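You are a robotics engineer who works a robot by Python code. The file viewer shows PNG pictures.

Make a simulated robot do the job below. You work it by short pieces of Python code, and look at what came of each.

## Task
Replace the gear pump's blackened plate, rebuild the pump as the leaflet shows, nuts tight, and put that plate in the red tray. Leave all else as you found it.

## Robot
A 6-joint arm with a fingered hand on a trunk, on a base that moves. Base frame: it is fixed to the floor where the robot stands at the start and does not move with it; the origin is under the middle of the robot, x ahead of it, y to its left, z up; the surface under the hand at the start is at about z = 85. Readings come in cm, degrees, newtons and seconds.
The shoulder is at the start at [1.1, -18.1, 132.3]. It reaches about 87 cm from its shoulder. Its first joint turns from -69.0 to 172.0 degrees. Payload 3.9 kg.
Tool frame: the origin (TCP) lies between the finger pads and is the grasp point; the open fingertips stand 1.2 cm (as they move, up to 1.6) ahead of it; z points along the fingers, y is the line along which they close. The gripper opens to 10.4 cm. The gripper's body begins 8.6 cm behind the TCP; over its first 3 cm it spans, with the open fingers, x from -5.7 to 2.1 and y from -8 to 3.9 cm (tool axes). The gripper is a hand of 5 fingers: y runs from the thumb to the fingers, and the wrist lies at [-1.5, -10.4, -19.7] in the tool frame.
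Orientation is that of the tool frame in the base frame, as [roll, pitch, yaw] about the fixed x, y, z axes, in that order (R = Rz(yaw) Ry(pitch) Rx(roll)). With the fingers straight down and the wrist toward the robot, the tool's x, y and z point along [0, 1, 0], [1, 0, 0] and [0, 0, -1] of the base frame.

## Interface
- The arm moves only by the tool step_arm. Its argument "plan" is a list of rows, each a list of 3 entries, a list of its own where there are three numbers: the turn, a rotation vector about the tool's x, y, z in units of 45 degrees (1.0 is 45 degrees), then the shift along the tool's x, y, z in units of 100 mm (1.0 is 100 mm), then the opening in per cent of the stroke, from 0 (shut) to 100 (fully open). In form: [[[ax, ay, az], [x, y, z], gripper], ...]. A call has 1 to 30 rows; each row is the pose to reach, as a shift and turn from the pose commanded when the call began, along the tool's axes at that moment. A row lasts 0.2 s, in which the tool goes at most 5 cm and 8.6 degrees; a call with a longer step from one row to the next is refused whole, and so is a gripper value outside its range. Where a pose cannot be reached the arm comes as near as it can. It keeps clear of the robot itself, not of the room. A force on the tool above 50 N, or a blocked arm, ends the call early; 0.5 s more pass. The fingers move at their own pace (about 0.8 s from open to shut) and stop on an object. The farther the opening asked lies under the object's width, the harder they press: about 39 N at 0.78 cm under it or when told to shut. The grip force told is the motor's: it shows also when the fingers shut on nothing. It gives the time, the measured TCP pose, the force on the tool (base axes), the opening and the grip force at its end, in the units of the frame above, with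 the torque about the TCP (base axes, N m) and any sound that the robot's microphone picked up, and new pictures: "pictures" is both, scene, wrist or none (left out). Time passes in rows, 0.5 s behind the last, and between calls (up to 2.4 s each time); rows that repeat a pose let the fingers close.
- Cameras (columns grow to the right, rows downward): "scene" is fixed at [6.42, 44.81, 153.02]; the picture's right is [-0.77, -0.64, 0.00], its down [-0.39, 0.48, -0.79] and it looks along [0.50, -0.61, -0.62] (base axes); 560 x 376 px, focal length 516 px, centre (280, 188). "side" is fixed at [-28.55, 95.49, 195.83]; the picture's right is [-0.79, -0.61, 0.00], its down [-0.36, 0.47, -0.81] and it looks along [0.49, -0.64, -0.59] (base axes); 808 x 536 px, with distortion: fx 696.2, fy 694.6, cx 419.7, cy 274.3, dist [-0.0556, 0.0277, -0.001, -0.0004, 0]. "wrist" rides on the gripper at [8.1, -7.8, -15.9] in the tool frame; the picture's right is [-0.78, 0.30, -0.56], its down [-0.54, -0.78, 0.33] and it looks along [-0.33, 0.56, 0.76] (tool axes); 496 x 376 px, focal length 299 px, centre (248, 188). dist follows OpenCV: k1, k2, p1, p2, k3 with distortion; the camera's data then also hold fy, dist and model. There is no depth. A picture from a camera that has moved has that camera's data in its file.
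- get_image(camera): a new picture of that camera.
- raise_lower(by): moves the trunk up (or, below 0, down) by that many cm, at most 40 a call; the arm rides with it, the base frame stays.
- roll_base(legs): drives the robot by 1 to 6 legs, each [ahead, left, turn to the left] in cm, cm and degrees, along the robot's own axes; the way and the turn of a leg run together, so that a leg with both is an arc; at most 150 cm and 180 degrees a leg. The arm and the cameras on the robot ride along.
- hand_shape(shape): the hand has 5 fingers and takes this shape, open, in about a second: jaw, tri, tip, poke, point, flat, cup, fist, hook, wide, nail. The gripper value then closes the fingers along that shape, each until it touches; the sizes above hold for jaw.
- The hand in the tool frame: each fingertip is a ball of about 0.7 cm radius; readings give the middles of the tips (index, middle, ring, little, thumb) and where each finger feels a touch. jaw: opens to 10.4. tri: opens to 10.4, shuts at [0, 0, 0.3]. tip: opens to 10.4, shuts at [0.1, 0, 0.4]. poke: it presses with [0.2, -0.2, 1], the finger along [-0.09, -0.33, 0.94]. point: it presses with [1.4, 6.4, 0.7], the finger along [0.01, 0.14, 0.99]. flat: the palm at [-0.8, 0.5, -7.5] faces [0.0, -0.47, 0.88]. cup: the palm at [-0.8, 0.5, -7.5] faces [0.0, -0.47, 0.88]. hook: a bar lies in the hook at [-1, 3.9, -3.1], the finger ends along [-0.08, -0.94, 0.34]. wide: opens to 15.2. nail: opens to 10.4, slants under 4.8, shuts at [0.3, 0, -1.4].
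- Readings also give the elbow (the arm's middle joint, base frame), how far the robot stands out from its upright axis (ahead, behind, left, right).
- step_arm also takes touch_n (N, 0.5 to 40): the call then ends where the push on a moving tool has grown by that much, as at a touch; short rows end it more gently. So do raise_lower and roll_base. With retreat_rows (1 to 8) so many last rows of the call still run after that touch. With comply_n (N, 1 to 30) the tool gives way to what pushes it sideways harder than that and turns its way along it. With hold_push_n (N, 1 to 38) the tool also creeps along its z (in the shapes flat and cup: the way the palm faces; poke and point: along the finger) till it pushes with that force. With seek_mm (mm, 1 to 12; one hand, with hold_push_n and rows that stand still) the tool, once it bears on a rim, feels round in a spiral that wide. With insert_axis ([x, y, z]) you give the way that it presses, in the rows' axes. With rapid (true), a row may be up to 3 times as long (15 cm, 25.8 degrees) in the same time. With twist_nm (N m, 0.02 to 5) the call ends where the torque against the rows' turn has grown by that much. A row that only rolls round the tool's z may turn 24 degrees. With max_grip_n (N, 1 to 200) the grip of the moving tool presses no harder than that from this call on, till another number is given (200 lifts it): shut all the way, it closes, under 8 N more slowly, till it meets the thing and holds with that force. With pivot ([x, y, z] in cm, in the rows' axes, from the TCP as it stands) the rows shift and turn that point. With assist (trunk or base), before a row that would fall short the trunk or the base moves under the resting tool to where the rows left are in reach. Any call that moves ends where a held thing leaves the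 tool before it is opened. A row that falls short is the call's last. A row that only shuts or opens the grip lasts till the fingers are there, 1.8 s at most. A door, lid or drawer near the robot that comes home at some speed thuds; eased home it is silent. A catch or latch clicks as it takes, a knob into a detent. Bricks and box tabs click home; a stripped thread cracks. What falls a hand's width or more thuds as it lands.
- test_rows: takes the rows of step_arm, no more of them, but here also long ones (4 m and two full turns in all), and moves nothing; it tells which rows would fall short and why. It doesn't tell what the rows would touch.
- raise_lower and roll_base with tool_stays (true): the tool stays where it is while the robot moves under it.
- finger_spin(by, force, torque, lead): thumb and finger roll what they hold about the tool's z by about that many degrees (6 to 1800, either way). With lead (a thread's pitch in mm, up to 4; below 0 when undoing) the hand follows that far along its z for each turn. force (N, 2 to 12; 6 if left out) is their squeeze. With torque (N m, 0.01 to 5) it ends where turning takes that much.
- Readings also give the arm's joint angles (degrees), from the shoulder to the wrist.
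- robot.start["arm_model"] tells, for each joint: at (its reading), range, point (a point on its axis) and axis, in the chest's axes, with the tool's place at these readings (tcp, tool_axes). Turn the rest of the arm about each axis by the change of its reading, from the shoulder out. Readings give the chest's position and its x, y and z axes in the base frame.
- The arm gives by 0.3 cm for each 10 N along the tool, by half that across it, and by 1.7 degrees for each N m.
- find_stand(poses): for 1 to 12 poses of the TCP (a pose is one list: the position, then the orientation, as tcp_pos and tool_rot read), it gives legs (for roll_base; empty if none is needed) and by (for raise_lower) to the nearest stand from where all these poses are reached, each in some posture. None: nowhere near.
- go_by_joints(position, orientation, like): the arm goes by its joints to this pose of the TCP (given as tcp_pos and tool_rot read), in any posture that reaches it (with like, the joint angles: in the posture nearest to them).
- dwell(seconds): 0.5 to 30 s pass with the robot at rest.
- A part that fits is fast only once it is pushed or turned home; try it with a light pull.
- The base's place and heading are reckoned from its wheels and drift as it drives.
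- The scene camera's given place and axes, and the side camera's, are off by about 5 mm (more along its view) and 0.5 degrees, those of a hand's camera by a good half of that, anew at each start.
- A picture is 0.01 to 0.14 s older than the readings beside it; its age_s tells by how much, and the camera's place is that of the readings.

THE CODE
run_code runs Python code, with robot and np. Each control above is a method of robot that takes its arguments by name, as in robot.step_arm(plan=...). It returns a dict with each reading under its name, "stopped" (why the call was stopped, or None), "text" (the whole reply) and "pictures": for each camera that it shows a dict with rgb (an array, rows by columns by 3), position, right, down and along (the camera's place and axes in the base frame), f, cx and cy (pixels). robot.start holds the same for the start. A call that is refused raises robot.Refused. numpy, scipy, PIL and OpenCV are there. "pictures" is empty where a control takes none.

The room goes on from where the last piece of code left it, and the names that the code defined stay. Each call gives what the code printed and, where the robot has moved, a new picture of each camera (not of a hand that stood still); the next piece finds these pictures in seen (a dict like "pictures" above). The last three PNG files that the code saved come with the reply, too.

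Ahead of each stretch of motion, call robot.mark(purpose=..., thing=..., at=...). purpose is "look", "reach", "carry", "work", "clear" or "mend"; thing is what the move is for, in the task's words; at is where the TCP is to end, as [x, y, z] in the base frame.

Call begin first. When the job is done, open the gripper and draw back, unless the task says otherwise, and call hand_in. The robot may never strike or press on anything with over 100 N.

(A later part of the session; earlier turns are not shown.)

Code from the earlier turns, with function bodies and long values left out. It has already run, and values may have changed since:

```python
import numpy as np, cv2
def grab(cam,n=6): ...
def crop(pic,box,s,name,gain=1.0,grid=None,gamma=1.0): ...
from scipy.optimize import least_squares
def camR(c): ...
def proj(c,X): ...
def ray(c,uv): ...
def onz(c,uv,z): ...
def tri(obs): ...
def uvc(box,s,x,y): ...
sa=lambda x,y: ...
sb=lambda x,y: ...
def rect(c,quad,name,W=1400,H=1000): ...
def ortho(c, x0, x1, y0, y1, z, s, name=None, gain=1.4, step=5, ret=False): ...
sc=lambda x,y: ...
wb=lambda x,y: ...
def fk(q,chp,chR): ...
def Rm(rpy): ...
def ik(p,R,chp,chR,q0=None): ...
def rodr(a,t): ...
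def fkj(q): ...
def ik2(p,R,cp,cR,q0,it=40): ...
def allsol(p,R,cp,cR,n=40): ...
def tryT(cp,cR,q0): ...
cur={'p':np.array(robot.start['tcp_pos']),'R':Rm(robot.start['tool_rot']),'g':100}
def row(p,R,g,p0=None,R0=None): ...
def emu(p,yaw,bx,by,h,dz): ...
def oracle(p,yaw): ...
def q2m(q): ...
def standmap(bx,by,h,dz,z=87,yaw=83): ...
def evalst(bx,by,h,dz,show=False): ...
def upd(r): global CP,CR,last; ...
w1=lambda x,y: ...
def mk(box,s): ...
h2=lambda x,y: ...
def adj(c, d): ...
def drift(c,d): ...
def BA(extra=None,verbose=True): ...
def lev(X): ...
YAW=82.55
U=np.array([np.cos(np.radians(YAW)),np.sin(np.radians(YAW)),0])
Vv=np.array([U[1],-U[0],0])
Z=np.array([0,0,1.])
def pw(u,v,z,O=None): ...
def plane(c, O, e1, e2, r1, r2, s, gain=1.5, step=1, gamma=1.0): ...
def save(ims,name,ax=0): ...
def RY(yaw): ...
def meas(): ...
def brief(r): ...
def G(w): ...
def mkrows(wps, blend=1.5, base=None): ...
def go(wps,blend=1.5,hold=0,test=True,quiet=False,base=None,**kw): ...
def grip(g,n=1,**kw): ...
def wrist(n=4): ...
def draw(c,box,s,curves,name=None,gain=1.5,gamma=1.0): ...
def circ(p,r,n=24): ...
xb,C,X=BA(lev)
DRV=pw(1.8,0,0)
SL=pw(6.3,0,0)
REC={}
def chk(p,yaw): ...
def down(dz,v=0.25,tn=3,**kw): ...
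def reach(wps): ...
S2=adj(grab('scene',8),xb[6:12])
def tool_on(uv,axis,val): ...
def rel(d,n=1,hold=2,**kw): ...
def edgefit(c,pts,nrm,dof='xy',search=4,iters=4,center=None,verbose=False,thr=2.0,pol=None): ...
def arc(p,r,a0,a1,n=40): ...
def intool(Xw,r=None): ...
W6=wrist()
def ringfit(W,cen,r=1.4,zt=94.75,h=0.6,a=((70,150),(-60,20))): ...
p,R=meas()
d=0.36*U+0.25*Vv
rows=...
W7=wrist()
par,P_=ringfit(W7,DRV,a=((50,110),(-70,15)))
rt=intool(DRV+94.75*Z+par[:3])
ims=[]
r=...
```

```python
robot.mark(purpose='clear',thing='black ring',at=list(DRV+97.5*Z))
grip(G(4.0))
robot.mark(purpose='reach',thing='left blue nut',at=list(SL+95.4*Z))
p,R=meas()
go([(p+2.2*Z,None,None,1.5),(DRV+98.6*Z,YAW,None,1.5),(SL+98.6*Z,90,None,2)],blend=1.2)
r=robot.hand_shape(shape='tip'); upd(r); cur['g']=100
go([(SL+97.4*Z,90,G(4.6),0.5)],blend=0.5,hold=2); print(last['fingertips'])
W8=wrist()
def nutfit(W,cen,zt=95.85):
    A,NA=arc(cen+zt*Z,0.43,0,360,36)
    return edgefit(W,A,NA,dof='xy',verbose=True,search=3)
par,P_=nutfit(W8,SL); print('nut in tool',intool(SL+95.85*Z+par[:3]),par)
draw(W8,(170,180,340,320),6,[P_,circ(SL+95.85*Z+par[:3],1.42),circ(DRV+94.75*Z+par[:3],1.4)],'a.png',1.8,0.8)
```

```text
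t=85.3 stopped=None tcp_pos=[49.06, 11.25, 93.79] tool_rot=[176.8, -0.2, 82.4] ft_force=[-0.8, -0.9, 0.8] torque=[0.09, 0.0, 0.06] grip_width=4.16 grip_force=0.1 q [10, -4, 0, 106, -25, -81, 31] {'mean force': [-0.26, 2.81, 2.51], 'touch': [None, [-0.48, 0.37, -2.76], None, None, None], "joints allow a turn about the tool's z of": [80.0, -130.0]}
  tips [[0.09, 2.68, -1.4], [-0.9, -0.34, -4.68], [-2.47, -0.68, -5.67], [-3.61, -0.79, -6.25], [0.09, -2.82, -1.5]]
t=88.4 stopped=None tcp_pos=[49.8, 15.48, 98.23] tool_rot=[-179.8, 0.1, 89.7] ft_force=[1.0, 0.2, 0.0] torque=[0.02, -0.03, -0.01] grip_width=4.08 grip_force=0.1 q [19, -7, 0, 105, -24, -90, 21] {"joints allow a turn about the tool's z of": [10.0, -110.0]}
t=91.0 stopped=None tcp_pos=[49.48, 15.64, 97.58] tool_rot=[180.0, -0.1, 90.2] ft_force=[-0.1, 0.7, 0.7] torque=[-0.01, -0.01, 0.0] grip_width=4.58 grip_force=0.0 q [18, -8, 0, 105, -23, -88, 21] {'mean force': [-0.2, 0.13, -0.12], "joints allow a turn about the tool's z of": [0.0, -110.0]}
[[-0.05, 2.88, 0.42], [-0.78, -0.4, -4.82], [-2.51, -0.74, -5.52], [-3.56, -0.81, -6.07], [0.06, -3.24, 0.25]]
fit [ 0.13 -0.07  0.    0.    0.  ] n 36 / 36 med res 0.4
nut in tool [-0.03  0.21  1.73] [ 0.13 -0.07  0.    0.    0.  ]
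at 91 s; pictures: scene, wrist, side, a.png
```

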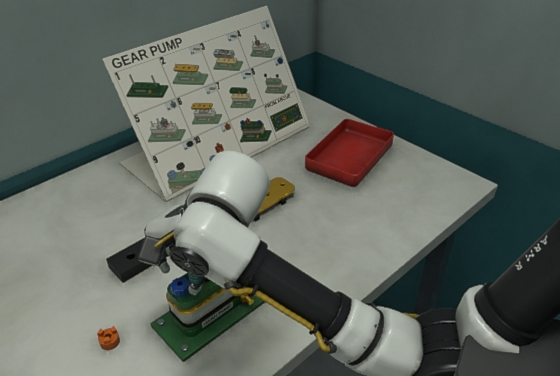

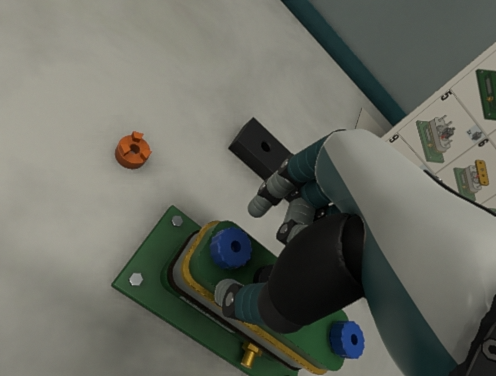

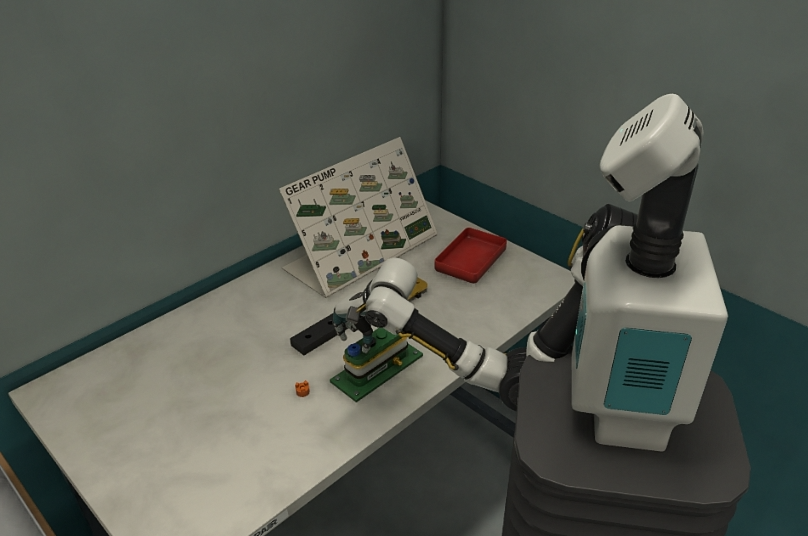

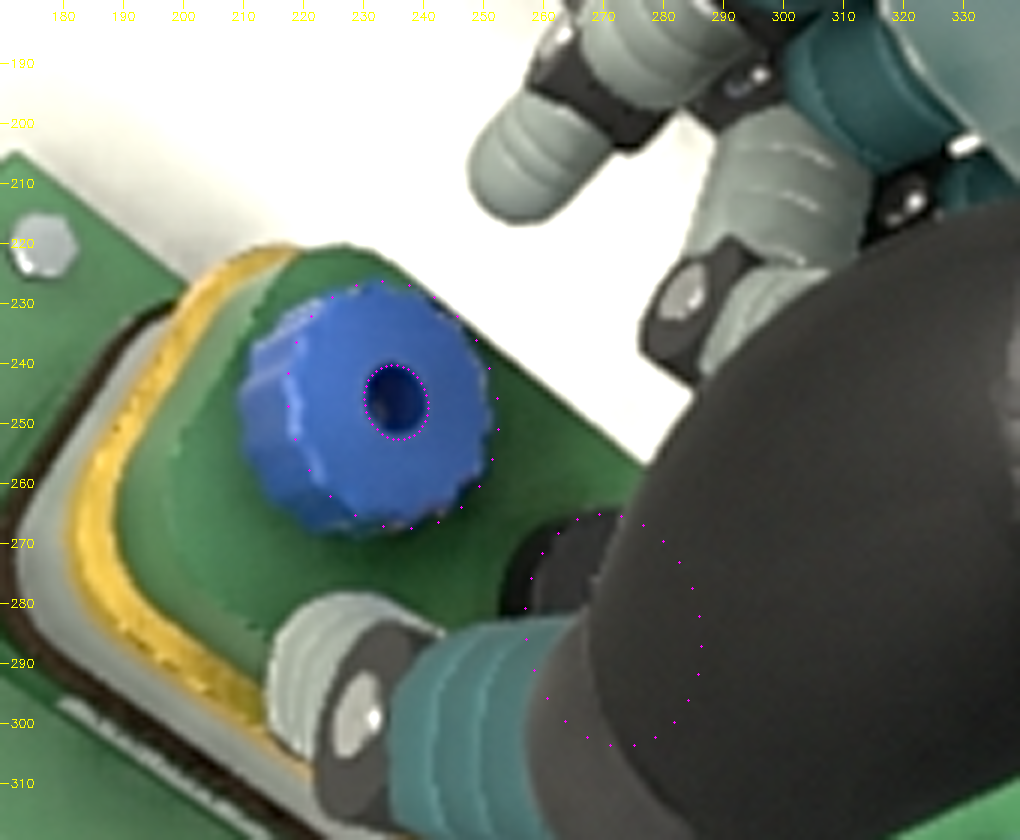

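```python
p,R=meas()
go([(p+R@[-0.04,0.22,0]+np.array([0,0,95.6-p[2]]),None,G(3.8),0.8)],blend=0.5)
W9=wrist(); par,P_=nutfit(W9,SL); print('nut in tool',intool(SL+95.85*Z+par[:3]),par)
robot.mark(purpose='work',thing='left blue nut',at=list(SL+95.8*Z))
r=robot.finger_spin(by=-360,force=8,torque=0.8,lead=-1.5); upd(r); print(r['text'])
W10=wrist()
save([crop(W9,(200,190,300,300),6,None,1.8,10,0.8),crop(W10,(200,190,300,300),6,None,1.8,10,0.8)],'a.png',1)
```

```text
t=92.2 stopped=None tcp_pos=[49.78, 15.68, 95.47] tool_rot=[180.0, -0.1, 90.2] ft_force=[0.2, 0.3, -0.3] torque=[0.0, 0.01, 0.01] grip_width=3.88 grip_force=0.1 q [17, -7, 0, 103, -23, -85, 22] {"joints allow a turn about the tool's z of": [10.0, -120.0]}
fit [ 0.09 -0.09  0.    0.    0.  ] n 36 / 36 med res 0.5
nut in tool [-0.08 -0.12 -0.38] [ 0.09 -0.09  0.    0.    0.  ]
t: 153.2
tcp_pos: [49.76, 15.63, 96.0]
tool_rot: [-179.6, -0.1, 150.1]
ft_force: [0.0, -0.4, 0.0]
mean force: [-0.02, 0.08, -0.16]
torque: [0.01, -0.01, -0.02]
grip_width: 3.13
grip_force: 0.1
shape: tip
fingertips: [[-0.04, 2.33, 0.46], [-0.82, -0.38, -4.89], [-2.51, -0.69, -5.57], [-3.76, -0.76, -6.18], [0.08, -2.49, 0.31]]
joint angles: [18.6, 14.0, 0.0, 105.8, 32.0, -90.6, -23.1]
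elbow: [18.81, -2.84, 102.96]
trunk travel left (down, up): [-42.7, 3.1]
robot x, y, heading: [-5.82, 14.09, 27.5]
stands out: [55.6, 31.5, 28.9, 35.5]
chest position: [-8.23, 12.32, 132.29]
chest axes: [[0.887, 0.4618, -0.004], [-0.4618, 0.887, 0.0025], [0.0047, -0.0004, 1.0]]
fingers rolled: -360.0
strokes: 7
at 153 s; pictures: scene, wrist, side, a.png
```

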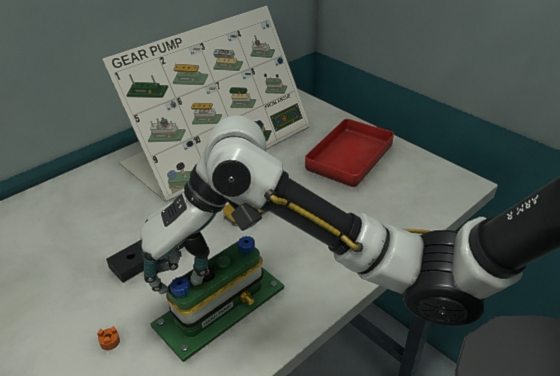

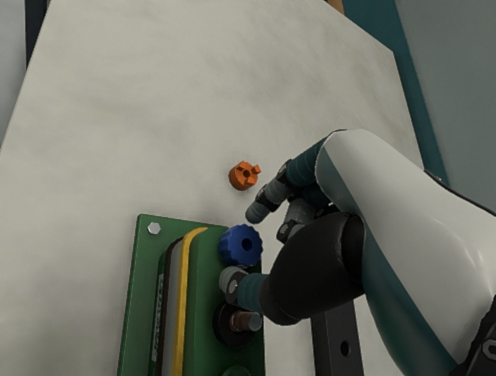

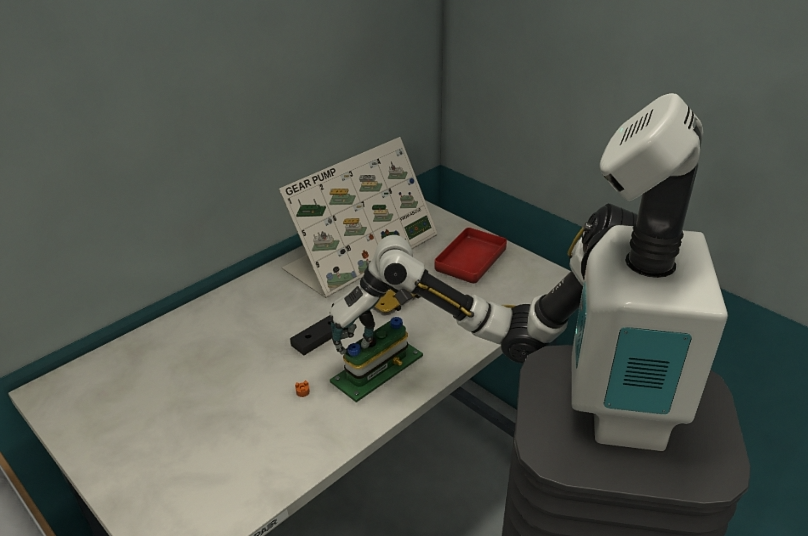

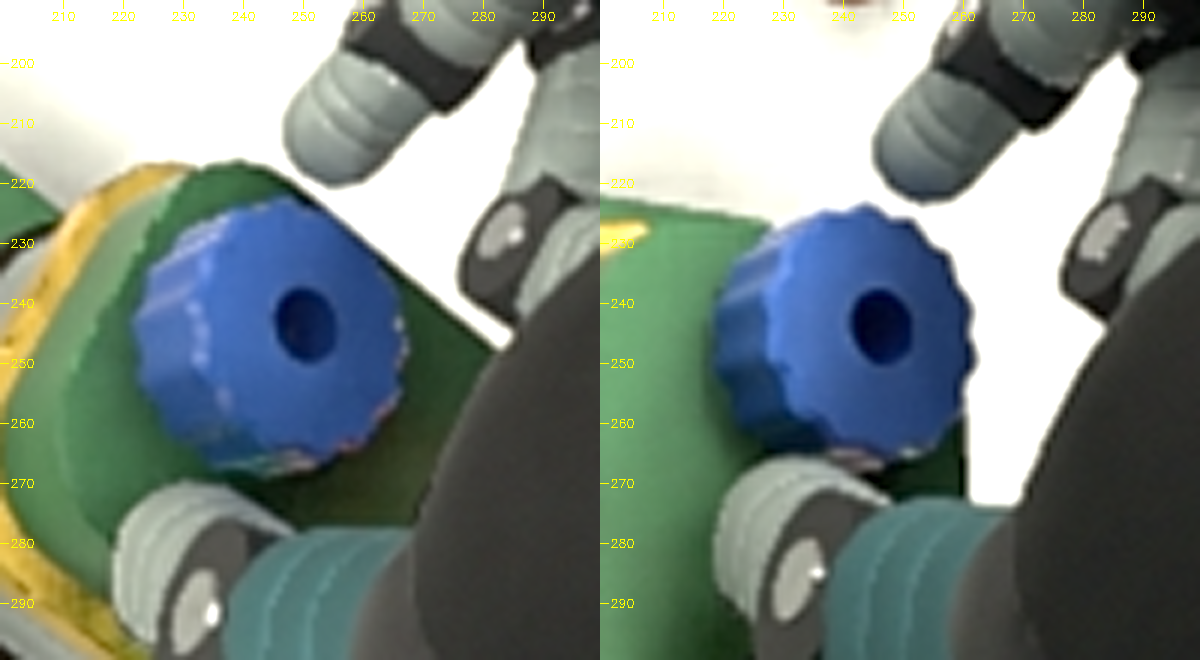

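```python
S4=adj(grab('scene',8),xb[6:12]); D4=adj(grab('side',6),xb[12:18])
save([crop(S2,(160,268,200,305),14,None,1.6,10),crop(S4,(160,268,200,305),14,None,1.6,10)],'a.png',1)
def blob(c,uv,rad,dark=True):
    a=np.asarray(c['f32'],float).sum(2); x0,y0=uv
    for i in range(5):
        yy,xx=np.mgrid[int(y0)-8:int(y0)+10,int(x0)-8:int(x0)+10]; m=np.hypot(xx-x0,yy-y0)<rad; v=a[yy,xx]
        bg=np.percentile(v[m],75 if dark else 25); w=np.clip((bg-v) if dark else (v-bg),0,None)*m; w=np.clip(w-0.2*w.max(),0,None)
        x0=(w*xx).sum()/w.sum(); y0=(w*yy).sum()/w.sum()
    return np.array([x0,y0])
u0=blob(S2,(179.3,283),4.5); u1=blob(S4,(179.3,282.5),4.5); dz=proj(S4,SL+96.85*Z)[0]-proj(S4,SL+95.85*Z)[0]; print(u0,u1,dz,(u1-u0)@dz/(dz@dz))
b0=blob(S2,(246,241),4); b1=blob(S4,(246,241),4); print(b0,b1)
h9=blob(W9,(250.3,243.5),8); h10=blob(W10,(246.5,243.8),8); print(h9,h10)
print(tri([(S4,u1),(W10,h10)]),tri([(S2,u0),(W9,h9)]))
```

```text
[179.3  283.09] [178.85 281.35] [-0.9  -4.65] 0.38020609619741835
[245.9  241.01] [245.93 241.05]
[250.37 243.54] [246.46 243.88]
(array([49.69, 15.61, 95.97]), [[0.4, 0.4], [1.1, -0.3]]) (array([49.84, 15.5 , 95.51]), [[0.1, -0.2], [-0.5, -0.1]])
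at 153 s; pictures: a.png
```

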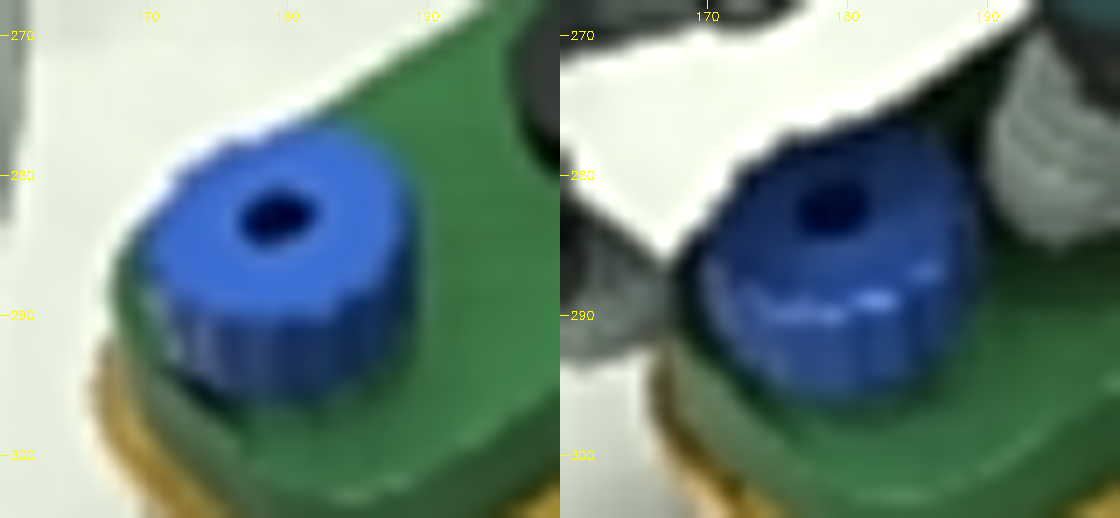

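```python
cur['g']=G(3.3); p,R=meas()
go([(p-0.35*Z,None,None,0.5)],blend=0.3)
Wa=wrist(); ha=blob(Wa,(250,243),8); za=last['tcp_pos'][2]
r=robot.finger_spin(by=-720,force=6,lead=-1.0); upd(r); print(r['text'])
Wb=wrist(); S4=adj(grab('scene',8),xb[6:12]); hb=blob(Wb,(250,243),8); print(ha,hb,last['tcp_pos'][2]-za)
save([crop(Wa,(200,190,300,300),6,None,1.8,10,0.8),crop(Wb,(200,190,300,300),6,None,1.8,10,0.8)],'a.png',1)
save([crop(S2,(160,263,200,305),14,None,1.6,10),crop(S4,(160,263,200,305),14,None,1.6,10)],'b.png',1)
```

```text
t=153.8 stopped=None tcp_pos=[49.83, 15.59, 95.55] tool_rot=[-179.6, -0.1, 150.1] ft_force=[1.1, 0.5, 0.1] torque=[0.03, 0.01, 0.02] grip_width=3.13 grip_force=0.1 q [18, 14, 0, 105, 32, -90, -24] {"joints allow a turn about the tool's z of": [70.0, -60.0]}
t: 218.5
tcp_pos: [49.8, 15.55, 96.04]
tool_rot: [-179.8, 0.5, -170.2]
ft_force: [0.4, 0.1, -0.6]
mean force: [-0.14, 0.2, -0.32]
torque: [-0.03, 0.01, 0.0]
grip_width: 2.68
grip_force: 0.1
shape: tip
fingertips: [[-0.1, 2.06, 0.42], [-0.85, -0.49, -4.98], [-2.51, -0.69, -5.57], [-3.76, -0.76, -6.18], [0.01, -2.16, 0.32]]
joint angles: [28.7, 18.5, 0.0, 91.9, 54.3, -103.7, -58.1]
elbow: [23.83, -3.07, 106.61]
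trunk travel left (down, up): [-42.7, 3.1]
robot x, y, heading: [-5.82, 14.09, 27.5]
stands out: [56.7, 31.5, 28.9, 39.7]
chest position: [-8.19, 12.32, 132.29]
chest axes: [[0.8869, 0.4619, -0.0043], [-0.4618, 0.887, 0.0027], [0.0051, -0.0004, 1.0]]
fingers rolled: -400.0
strokes: 7
[249.1  243.15] [246.62 242.03] 0.4900000000000091
at 218 s; pictures: scene, wrist, side, a.png, b.png
```

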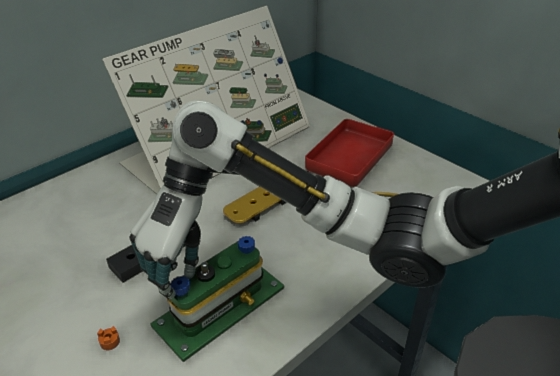

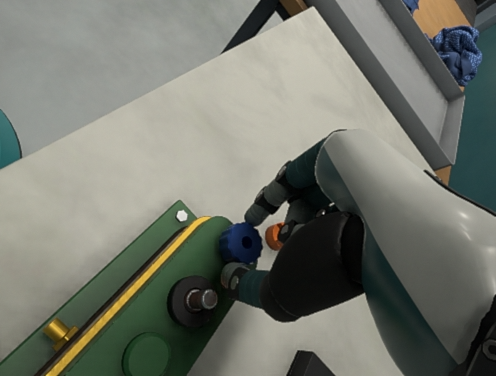

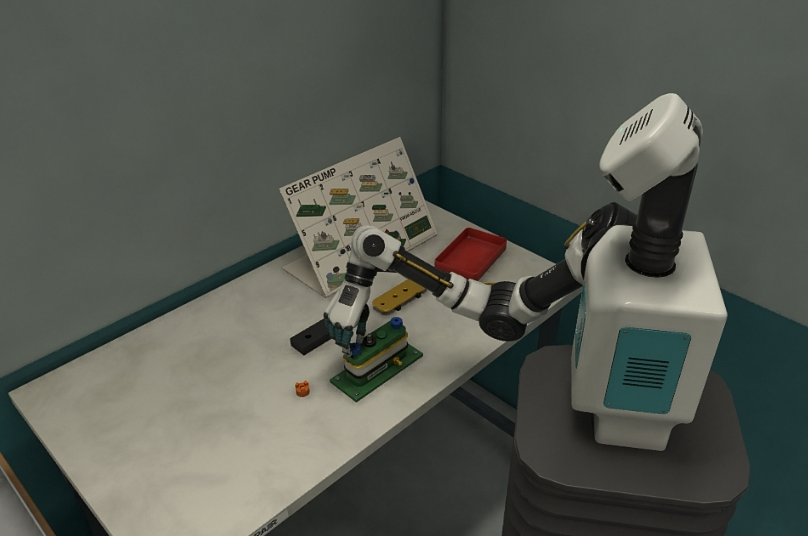

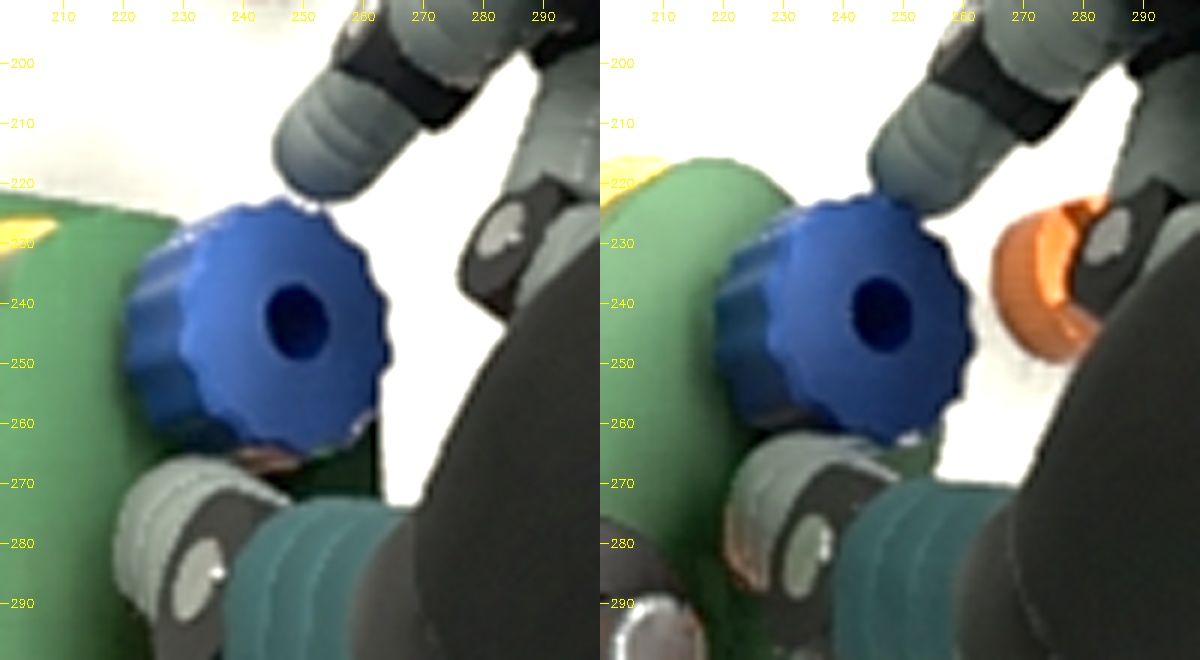

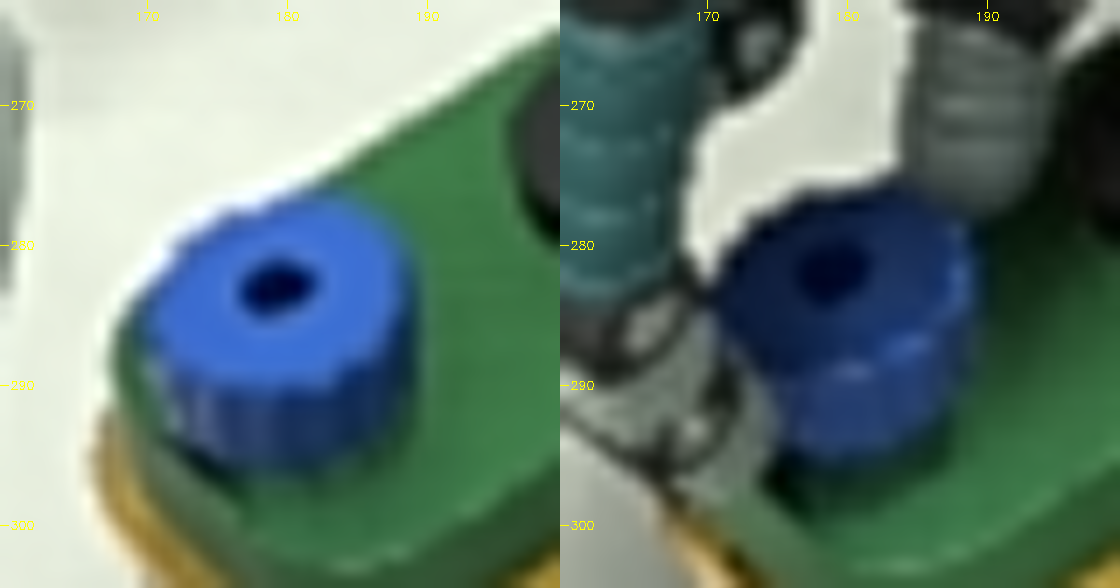

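```python
def holeworld(W,uv0,zt,rad=8):
    h=blob(W,uv0,rad); return onz(W,h,zt),h
for W,zt in ((W8,95.85),(W9,95.85),(W10,95.97),(Wa,95.97),(Wb,96.1)):
    uv=proj(W,SL+zt*Z)[0]; Xh,h=holeworld(W,uv,zt); print(W['rot'],W['tcp'],Xh,Rm(W['rot']).T@(Xh-W['tcp']))
Ws=[(W8,95.85),(W9,95.85),(W10,95.97),(Wa,95.97),(Wb,96.1)]
hs=[blob(W,proj(W,SL+zt*Z)[0],8) for W,zt in Ws]
f=lambda x: np.concatenate([proj(W,[x[0],x[1],zt+x[2]])[0]-h for (W,zt),h in zip(Ws,hs)])
s=least_squares(f,[49.6,15.7,0]); print(s.x,s.fun)
for yaw in (85,88,205,210): print(yaw,reach([([49.7,15.6,96.5],y) for y in np.linspace(190,yaw,8)]))
```

```text
[180.0, -0.1, 90.2] [49.48 15.64 97.58] [49.72 15.64 95.85] [-0.    0.25  1.73]
[180.0, -0.1, 90.2] [49.78 15.68 95.47] [49.68 15.65 95.85] [-0.03 -0.1  -0.38]
[-179.6, -0.1, 150.1] [49.76 15.63 96.  ] [49.6  15.59 95.97] [ 0.12 -0.11  0.03]
[-179.6, -0.1, 150.1] [49.83 15.59 95.55] [49.48 15.64 95.97] [ 0.33 -0.14 -0.42]
[-179.8, 0.5, -170.2] [49.8  15.55 96.04] [49.78 15.62 96.1 ] [ 0.01  0.07 -0.06]
[49.71 15.63 -0.1 ] [-0.69  0.56 -0.53 -0.    0.51 -0.33  2.15  0.33 -1.58 -0.46]
85 ok
88 ok
205 ok
210 ok
at 218 s; pictures: scene, wrist, side
```

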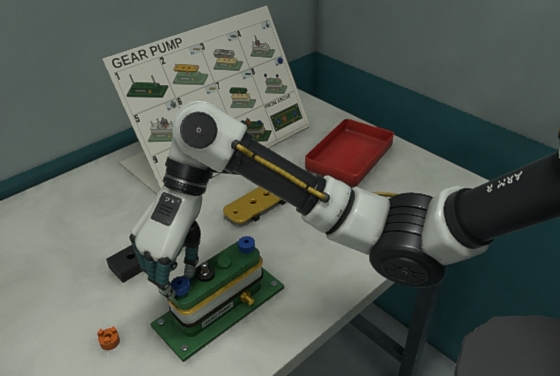

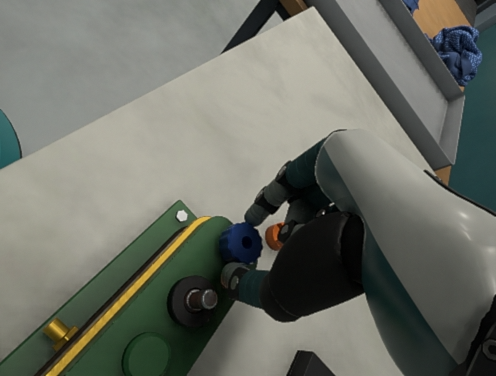

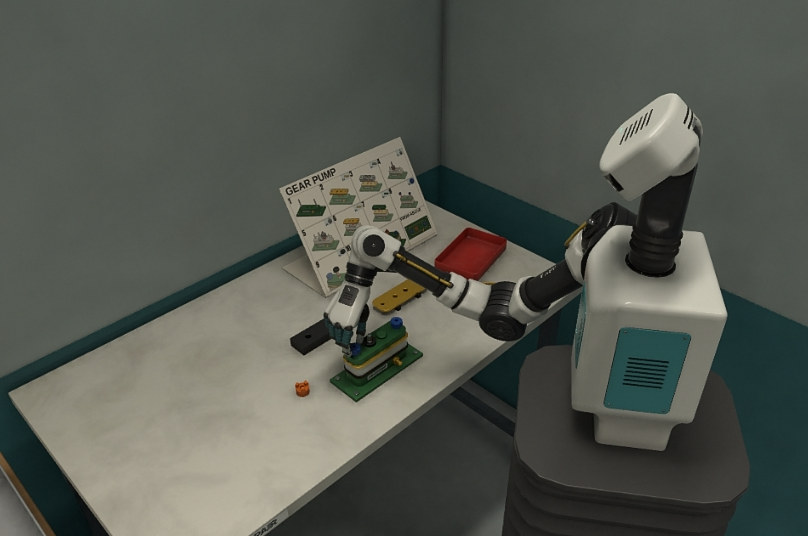

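```python
cmd={'p':np.array([49.78,15.57,96.04]),'R':Rm([180,0.2,189.8])}
def run(seq,**kw):
    # seq: absolute (p,R,g) ; relative to the tracked commanded pose
    rows=[row(p,R,g,cmd['p'],cmd['R']) for p,R,g in seq]
    r=robot.step_arm(plan=rows,**kw); upd(r); cur['g']=seq[-1][2]
    if r['stopped']: cmd['p'],cmd['R']=meas()
    else: cmd['p']=np.array(seq[-1][0],float); cmd['R']=seq[-1][1]
    return r
def yawof(R): return np.degrees(np.arctan2(R[1,0],R[0,0]))%360
def stroke(ax,y0,y1,z0,z1,gopen=G(3.7),step=12,back=20,hold=2,**kw):
    yc=yawof(cmd['R']); pc=cmd['p']; A=np.array([ax[0],ax[1],z0]); seq=[(pc,cmd['R'],gopen)]
    n=int(np.ceil(abs(y0-yc)/back))
    if n:
        for i in range(1,n+1): seq.append((pc+(A-pc)*min(1,2*i/n),RY(yc+(y0-yc)*i/n),gopen))
    seq+=[(A,RY(y0),gopen),(A,RY(y0),0)]
    n=int(np.ceil(abs(y1-y0)/step))
    for i in range(1,n+1): seq.append((A+Z*(z1-z0)*i/n,RY(y0+(y1-y0)*i/n),0))
    seq+=[seq[-1]]*hold
    return run(seq,**kw)
def short(r): print('t',r['t'],r['stopped'],r['tcp_pos'],r['tool_rot'],'F',r.get('mean force',r['ft_force']),'T',r['torque'],'w',r['grip_width'],r['grip_force'],{k:r[k] for k in r if 'sound' in k or 'heard' in k})
NL=np.array([49.72,15.62]); ztop=96.1
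r=stroke(NL,88,208,ztop-0.3,ztop+0.05,max_grip_n=8); short(r); print(r.get('touch'))
Wb=wrist(); S4=adj(grab('scene',6),xb[6:12])
save([crop(Wb,(190,200,290,300),5.88,None,1.8,10,0.8)[:588],crop(S4,(160,263,200,305),14,None,1.6,10)[:588]],'a.png',1)
```

```text
t 224.4 None [49.66, 15.56, 96.0] [-179.8, 0.5, -151.9] F [0.6, -1.66, -4.72] T [0.06, 0.02, -0.02] w 2.1 7.9 {}
[[0.09, 1.31, 0.4], None, None, None, [0.13, -1.36, 0.29]]
at 224 s; pictures: scene, wrist, side, a.png
```

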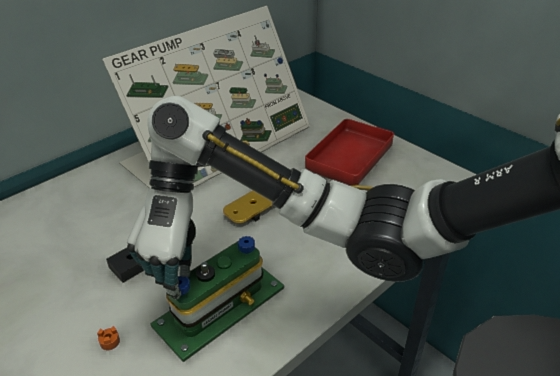

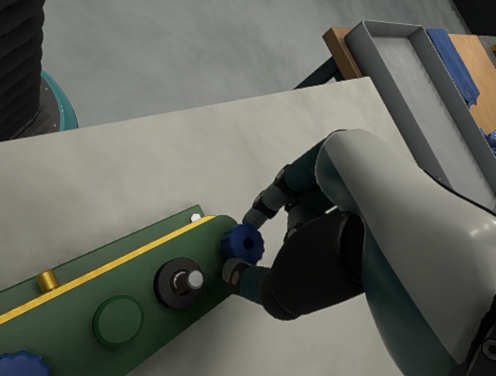

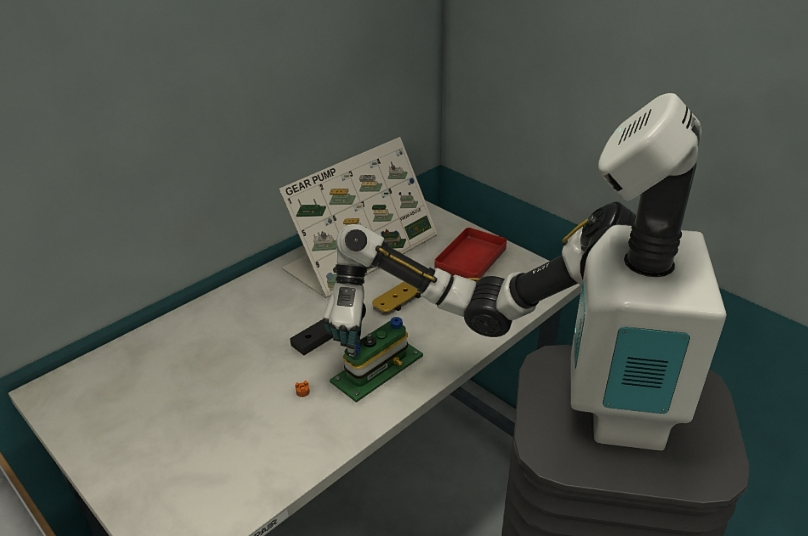

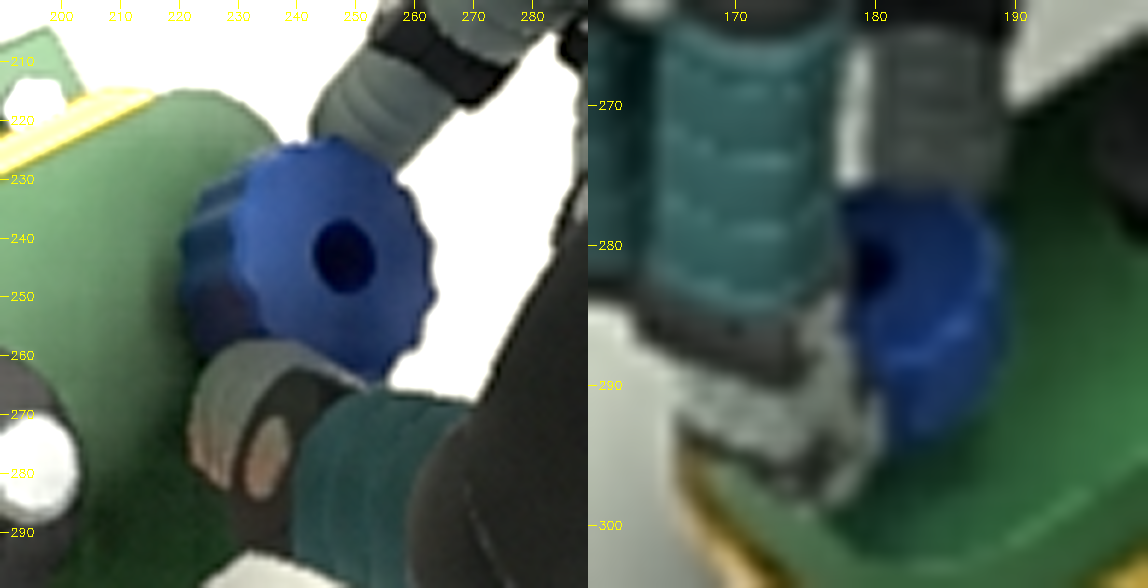

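```python
def nuttop(W,ax):
    h=blob(W,(248,243),8); d=ray(W,h); p=W['position']; t=((np.r_[ax,0]-p)[:2]@d[:2])/(d[:2]@d[:2]); return (p+t*d)[2],h
def undo(ax,n,y0=88,y1=208,inc=0.04):
    global ztop,nst
    for i in range(n):
        ztop+=inc; nst+=1
        r=stroke(ax,y0,y1,ztop-0.3,ztop+0.0); W=wrist(2); zt,h=nuttop(W,ax)
        print(nst,'plan',round(ztop,2),'seen',round(zt,2),h,end=' '); short(r)
        if r['stopped'] or r['mean force'][2]>-1.2: print('free?'); break
    crop(W,(170,190,310,310),6,'a.png',1.8,10,0.8)
nst=1
undo(NL,6)
```

```text
2 plan 96.14 seen 95.78 [247.89 243.57] t 231.4 None [49.66, 15.6, 96.0] [-179.9, 0.0, -151.8] F [0.17, 1.32, -2.15] T [0.06, -0.01, -0.02] w 2.09 8.1 {}
3 plan 96.18 seen 96.15 [247.9  243.92] t 237.4 None [49.71, 15.59, 96.11] [-179.7, 0.3, -151.8] F [0.81, -0.94, -3.58] T [-0.02, 0.03, -0.03] w 2.21 8.3 {}
4 plan 96.22 seen 96.18 [248.24 243.  ] t 243.6 None [49.76, 15.55, 96.1] [-179.7, 0.5, -151.7] F [1.54, -1.51, -3.16] T [-0.01, 0.03, -0.07] w 2.13 7.9 {}
5 plan 96.26 seen 96.13 [249.15 243.72] t 249.8 None [49.75, 15.46, 96.14] [-179.6, 0.3, -151.7] F [0.24, -0.83, -2.34] T [0.0, 0.02, -0.03] w 2.24 7.9 {}
6 plan 96.3 seen 96.28 [248.13 243.87] t 256.0 None [49.67, 15.55, 96.0] [-179.6, 0.3, -151.6] F [0.98, 0.35, -3.71] T [-0.01, -0.03, -0.02] w 1.98 7.9 {}
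7 plan 96.34 seen 96.22 [249.34 242.71] t 263.1 None [49.68, 15.53, 96.18] [-179.7, 0.4, -151.8] F [0.08, -0.14, -0.43] T [-0.01, -0.01, 0.0] w 2.32 8.3 {}
free?
at 263 s; pictures: scene, wrist, side, a.png
```

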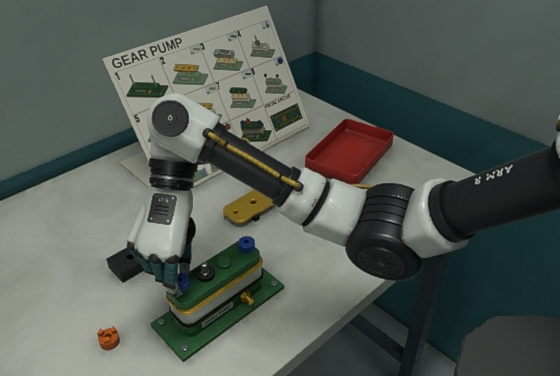

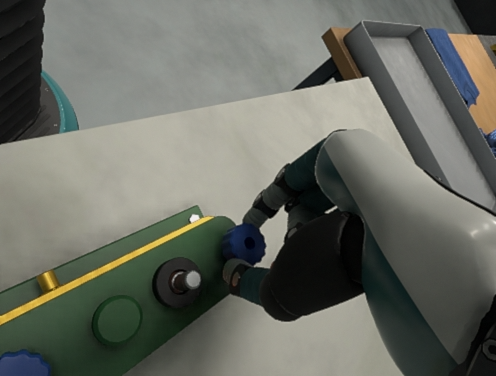

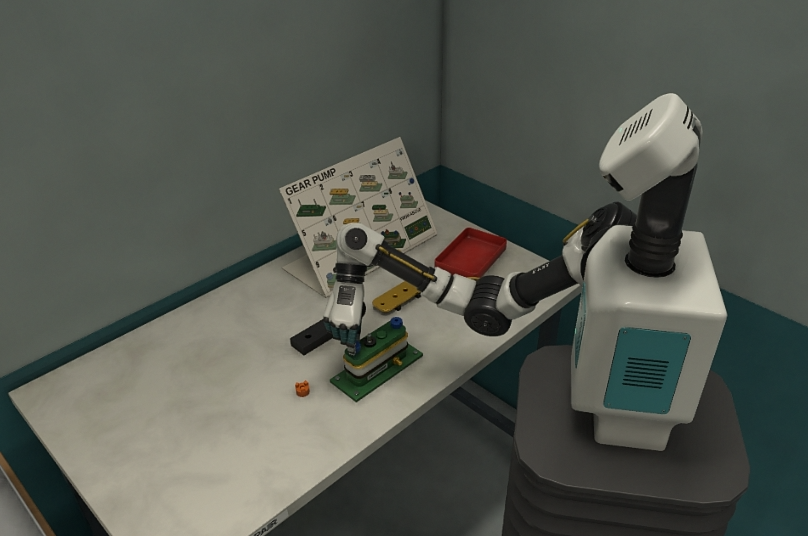

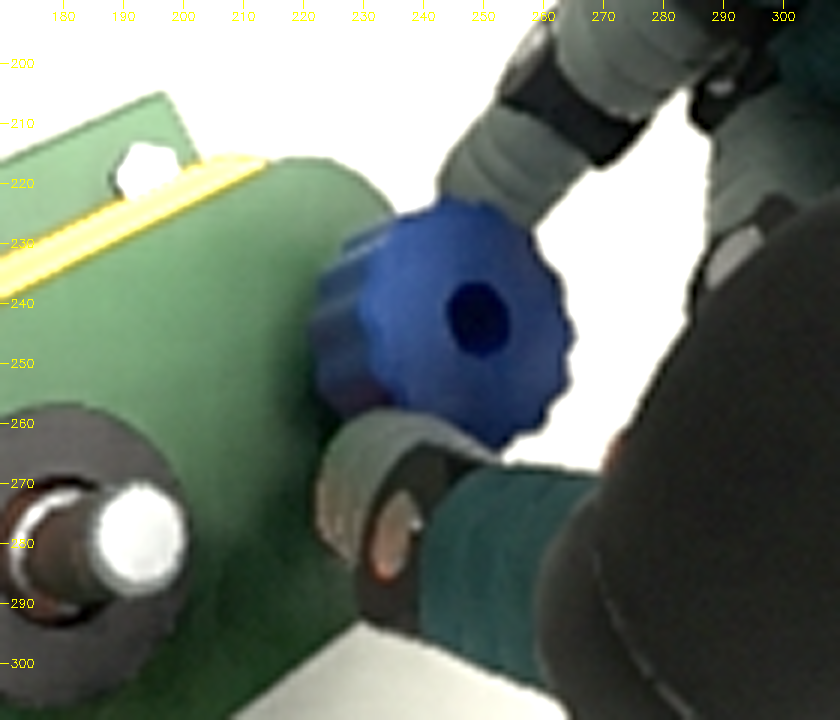

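```python
p=cmd['p'].copy(); R=cmd['R']
r=run([(p+Z*0.4*i,R,0) for i in range(1,6)],touch_n=4); short(r)
W=wrist(); crop(W,(170,190,310,310),6,'a.png',1.8,10,0.8); print(blob(W,(249,243),8))
```

```text
t 265.3 None [49.63, 15.61, 98.31] [-179.7, 0.4, -151.9] F [-0.9, 0.1, 0.1] T [-0.03, -0.02, 0.01] w 2.32 8.1 {}
[249.43 242.85]
at 265 s; pictures: scene, wrist, side, a.png
```

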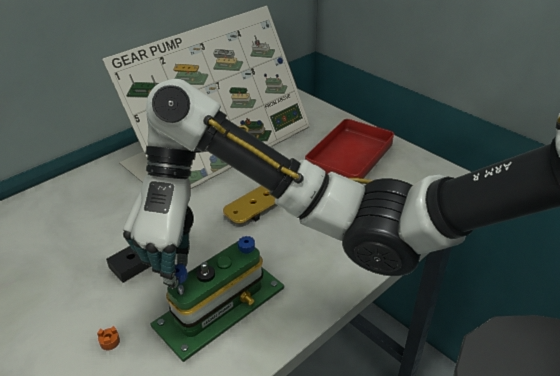

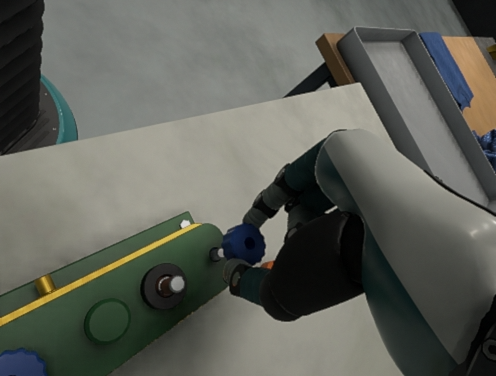

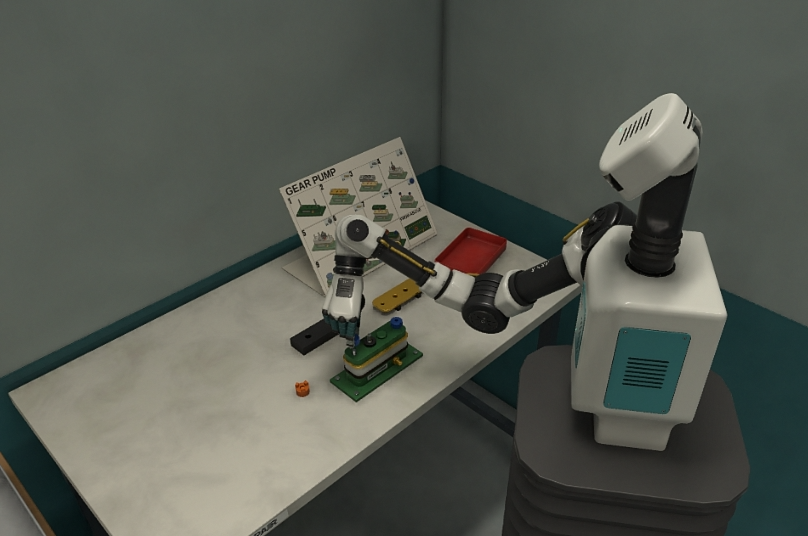

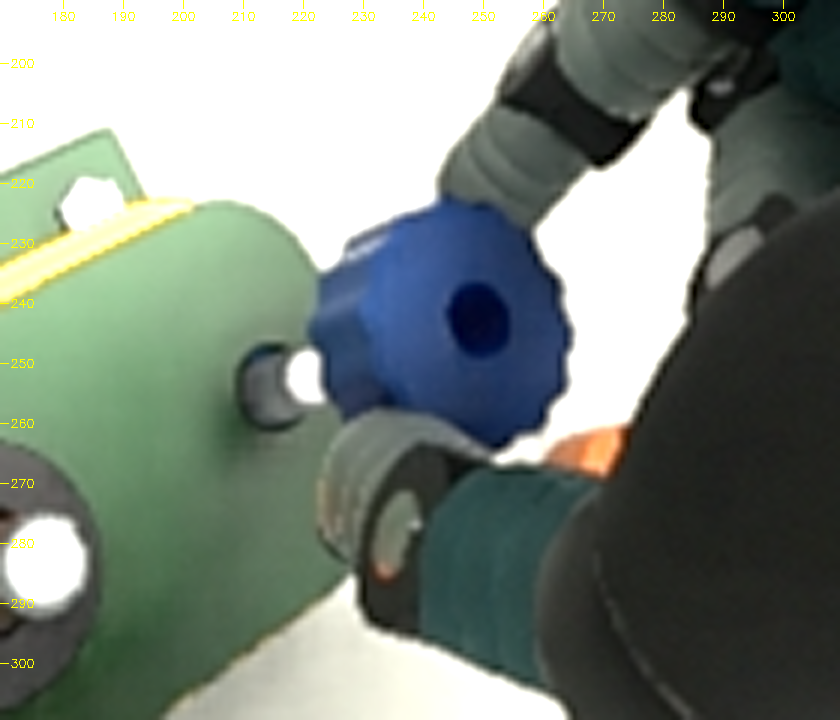

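```python
def go(wps,blend=1.5,hold=0,test=True,quiet=False,**kw):
    out,_=mkrows(wps,blend,(cmd['p'],cmd['R'])); out+=[out[-1]]*hold
    assert len(out)<=30,len(out)
    if test:
        t=robot.test_rows(plan=[row(p,R,g,cmd['p'],cmd['R']) for p,R,g in out])['text']
        if 'every row is in reach' not in t: raise RuntimeError(t)
    r=run(out,**kw)
    if not quiet: short(r); print('   meas-cmd',np.array(r['tcp_pos'])-out[-1][0],'touch',r.get('touch'))
    return r
def down(dz,v=0.25,tn=3,d=(0,0,0),**kw):
    p,R=cmd['p'].copy(),cmd['R']; n=int(np.ceil(abs(dz)/v)); d=np.array(d,float)
    seq=[(p+d*min(1,(i+1)/2)-Z*dz*(i+1)/n,R,cur['g']) for i in range(n)]
    r=run(seq,touch_n=tn,**kw)
    if r['stopped'] and 'on the row' in r['stopped']: cmd['p']=np.r_[(p+d)[:2],r['tcp_pos'][2]]; cmd['R']=R
    short(r); print('   touch',r.get('touch')); return r
REC['nutL_hand']=dict(hole=blob(W,(249,243),8))
pk=np.array([62.5,22.5,0]); robot.mark(purpose='carry',thing='left blue nut',at=[62.5,22.5,86.6])
go([([55,19,98.5],180,None,3),(pk+92*Z,135,None,3),(pk+87.6*Z,130,None,2)],blend=2)
r=down(1.7)
REC['nutL_park']=dict(p=cmd['p'].copy(),R=cmd['R'],meas=last['tcp_pos'])
W=wrist(); crop(W,(170,190,310,310),6,'a.png',1.8,10,0.8); print(blob(W,(249,243),8))
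```

```text
t 269.1 None [62.43, 22.31, 87.75] [179.9, 0.7, 130.3] F [0.5, 0.3, 0.1] T [-0.02, 0.01, -0.03] w 2.35 8.1 {}
   meas-cmd [-0.07 -0.19  0.15] touch [[0.08, 1.28, 0.41], None, None, None, [-0.02, -1.37, 0.33]]
t 271.2 stopped in row 7: the force on the tool changed by as much as was asked; the commanded pose now lies on the row's line, as far along as the tool got [62.44, 22.48, 86.59] [179.9, 0.7, 130.3] F [0.9, 0.4, 1.7] T [0.01, -0.03, 0.01] w 2.29 8.1 {}
   touch [[0.08, 1.31, 0.37], None, None, None, [-0.07, -1.4, 0.29]]
[249.4  243.06]
at 271 s; pictures: scene, wrist, side, a.png
```

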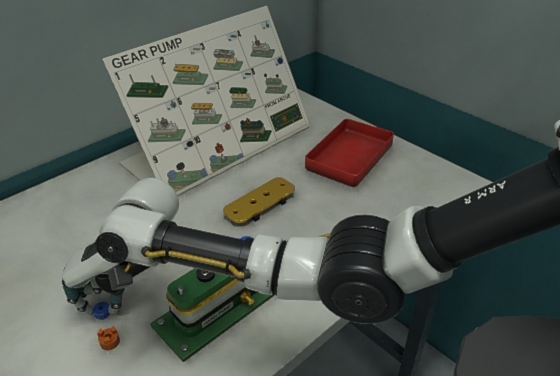

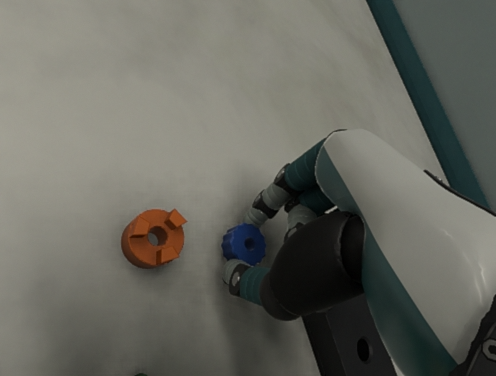

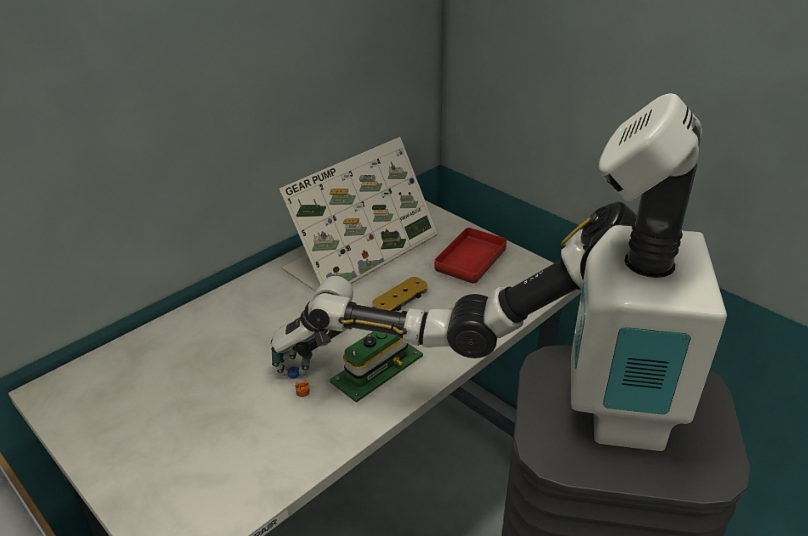

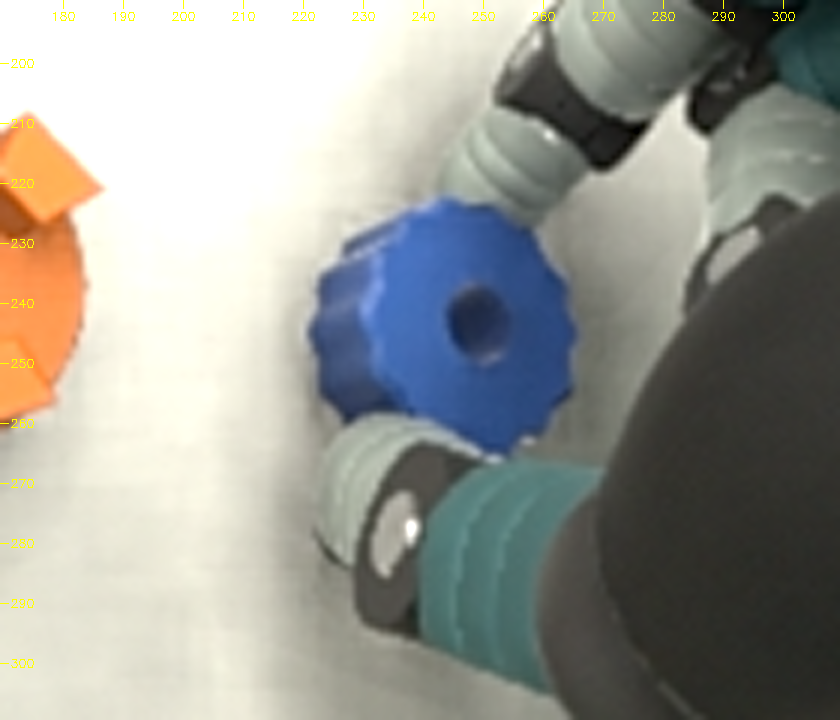

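```python
NR=np.array([48.05,3.13])
q=last['joint angles']
for yaw in range(0,200,15):
    qq,e,s,el=ik2(np.r_[NR,96],RY(yaw),CP,CR,[10,11,0,112,-9,-90,31],80)
    print(yaw,np.round(qq),round(e,2),round(s,1),reach([([55,12,100],110),(np.r_[NR,99],90),(np.r_[NR,96],(90+yaw)/2),(np.r_[NR,96],yaw)])[:50])
```

```text
0 [  26.    3.    0.   85.  -37. -115.   99.] 4.16 11.5  row 4 (row 4: joint 5 at its end (1 is at the sho
15 [  22.    2.    0.   92.  -38. -115.   85.] 0.4 11.1 ok
30 [  18.    3.    0.   98.  -37. -109.   72.] 0.0 10.4 ok
45 [  13.    4.    0.  105.  -32. -103.   61.] 0.0 9.6 ok
60 [ 10.   7.   0. 110. -24. -98.  50.] 0.0 8.6 ok
75 [  6.  13.   0. 115. -12. -93.  41.] 0.0 7.7 ok
90 [  2.  20.   0. 119.   1. -88.  33.] 0.01 6.8 ok
105 [ -1.  29.   0. 121.  16. -82.  26.] 0.0 6.1 ok
120 [ -3.  38.   0. 120.  31. -74.  17.] 0.0 5.7 ok
135 [ -4.  46.   0. 118.  46. -69.   3.] 0.0 5.6 ok
150 [ -1.  50.   0. 114.  61. -68. -14.] 0.02 5.7 ok
165 [  4.  49.   0. 109.  72. -74. -33.] 0.01 6.0 ok
180 [ 11.  46.   0. 103.  78. -85. -49.] 0.0 6.6 ok
195 [ 17.  42.   0.  96.  79. -98. -64.] 0.0 7.1 ok
at 271 s; pictures: scene, wrist, side
```

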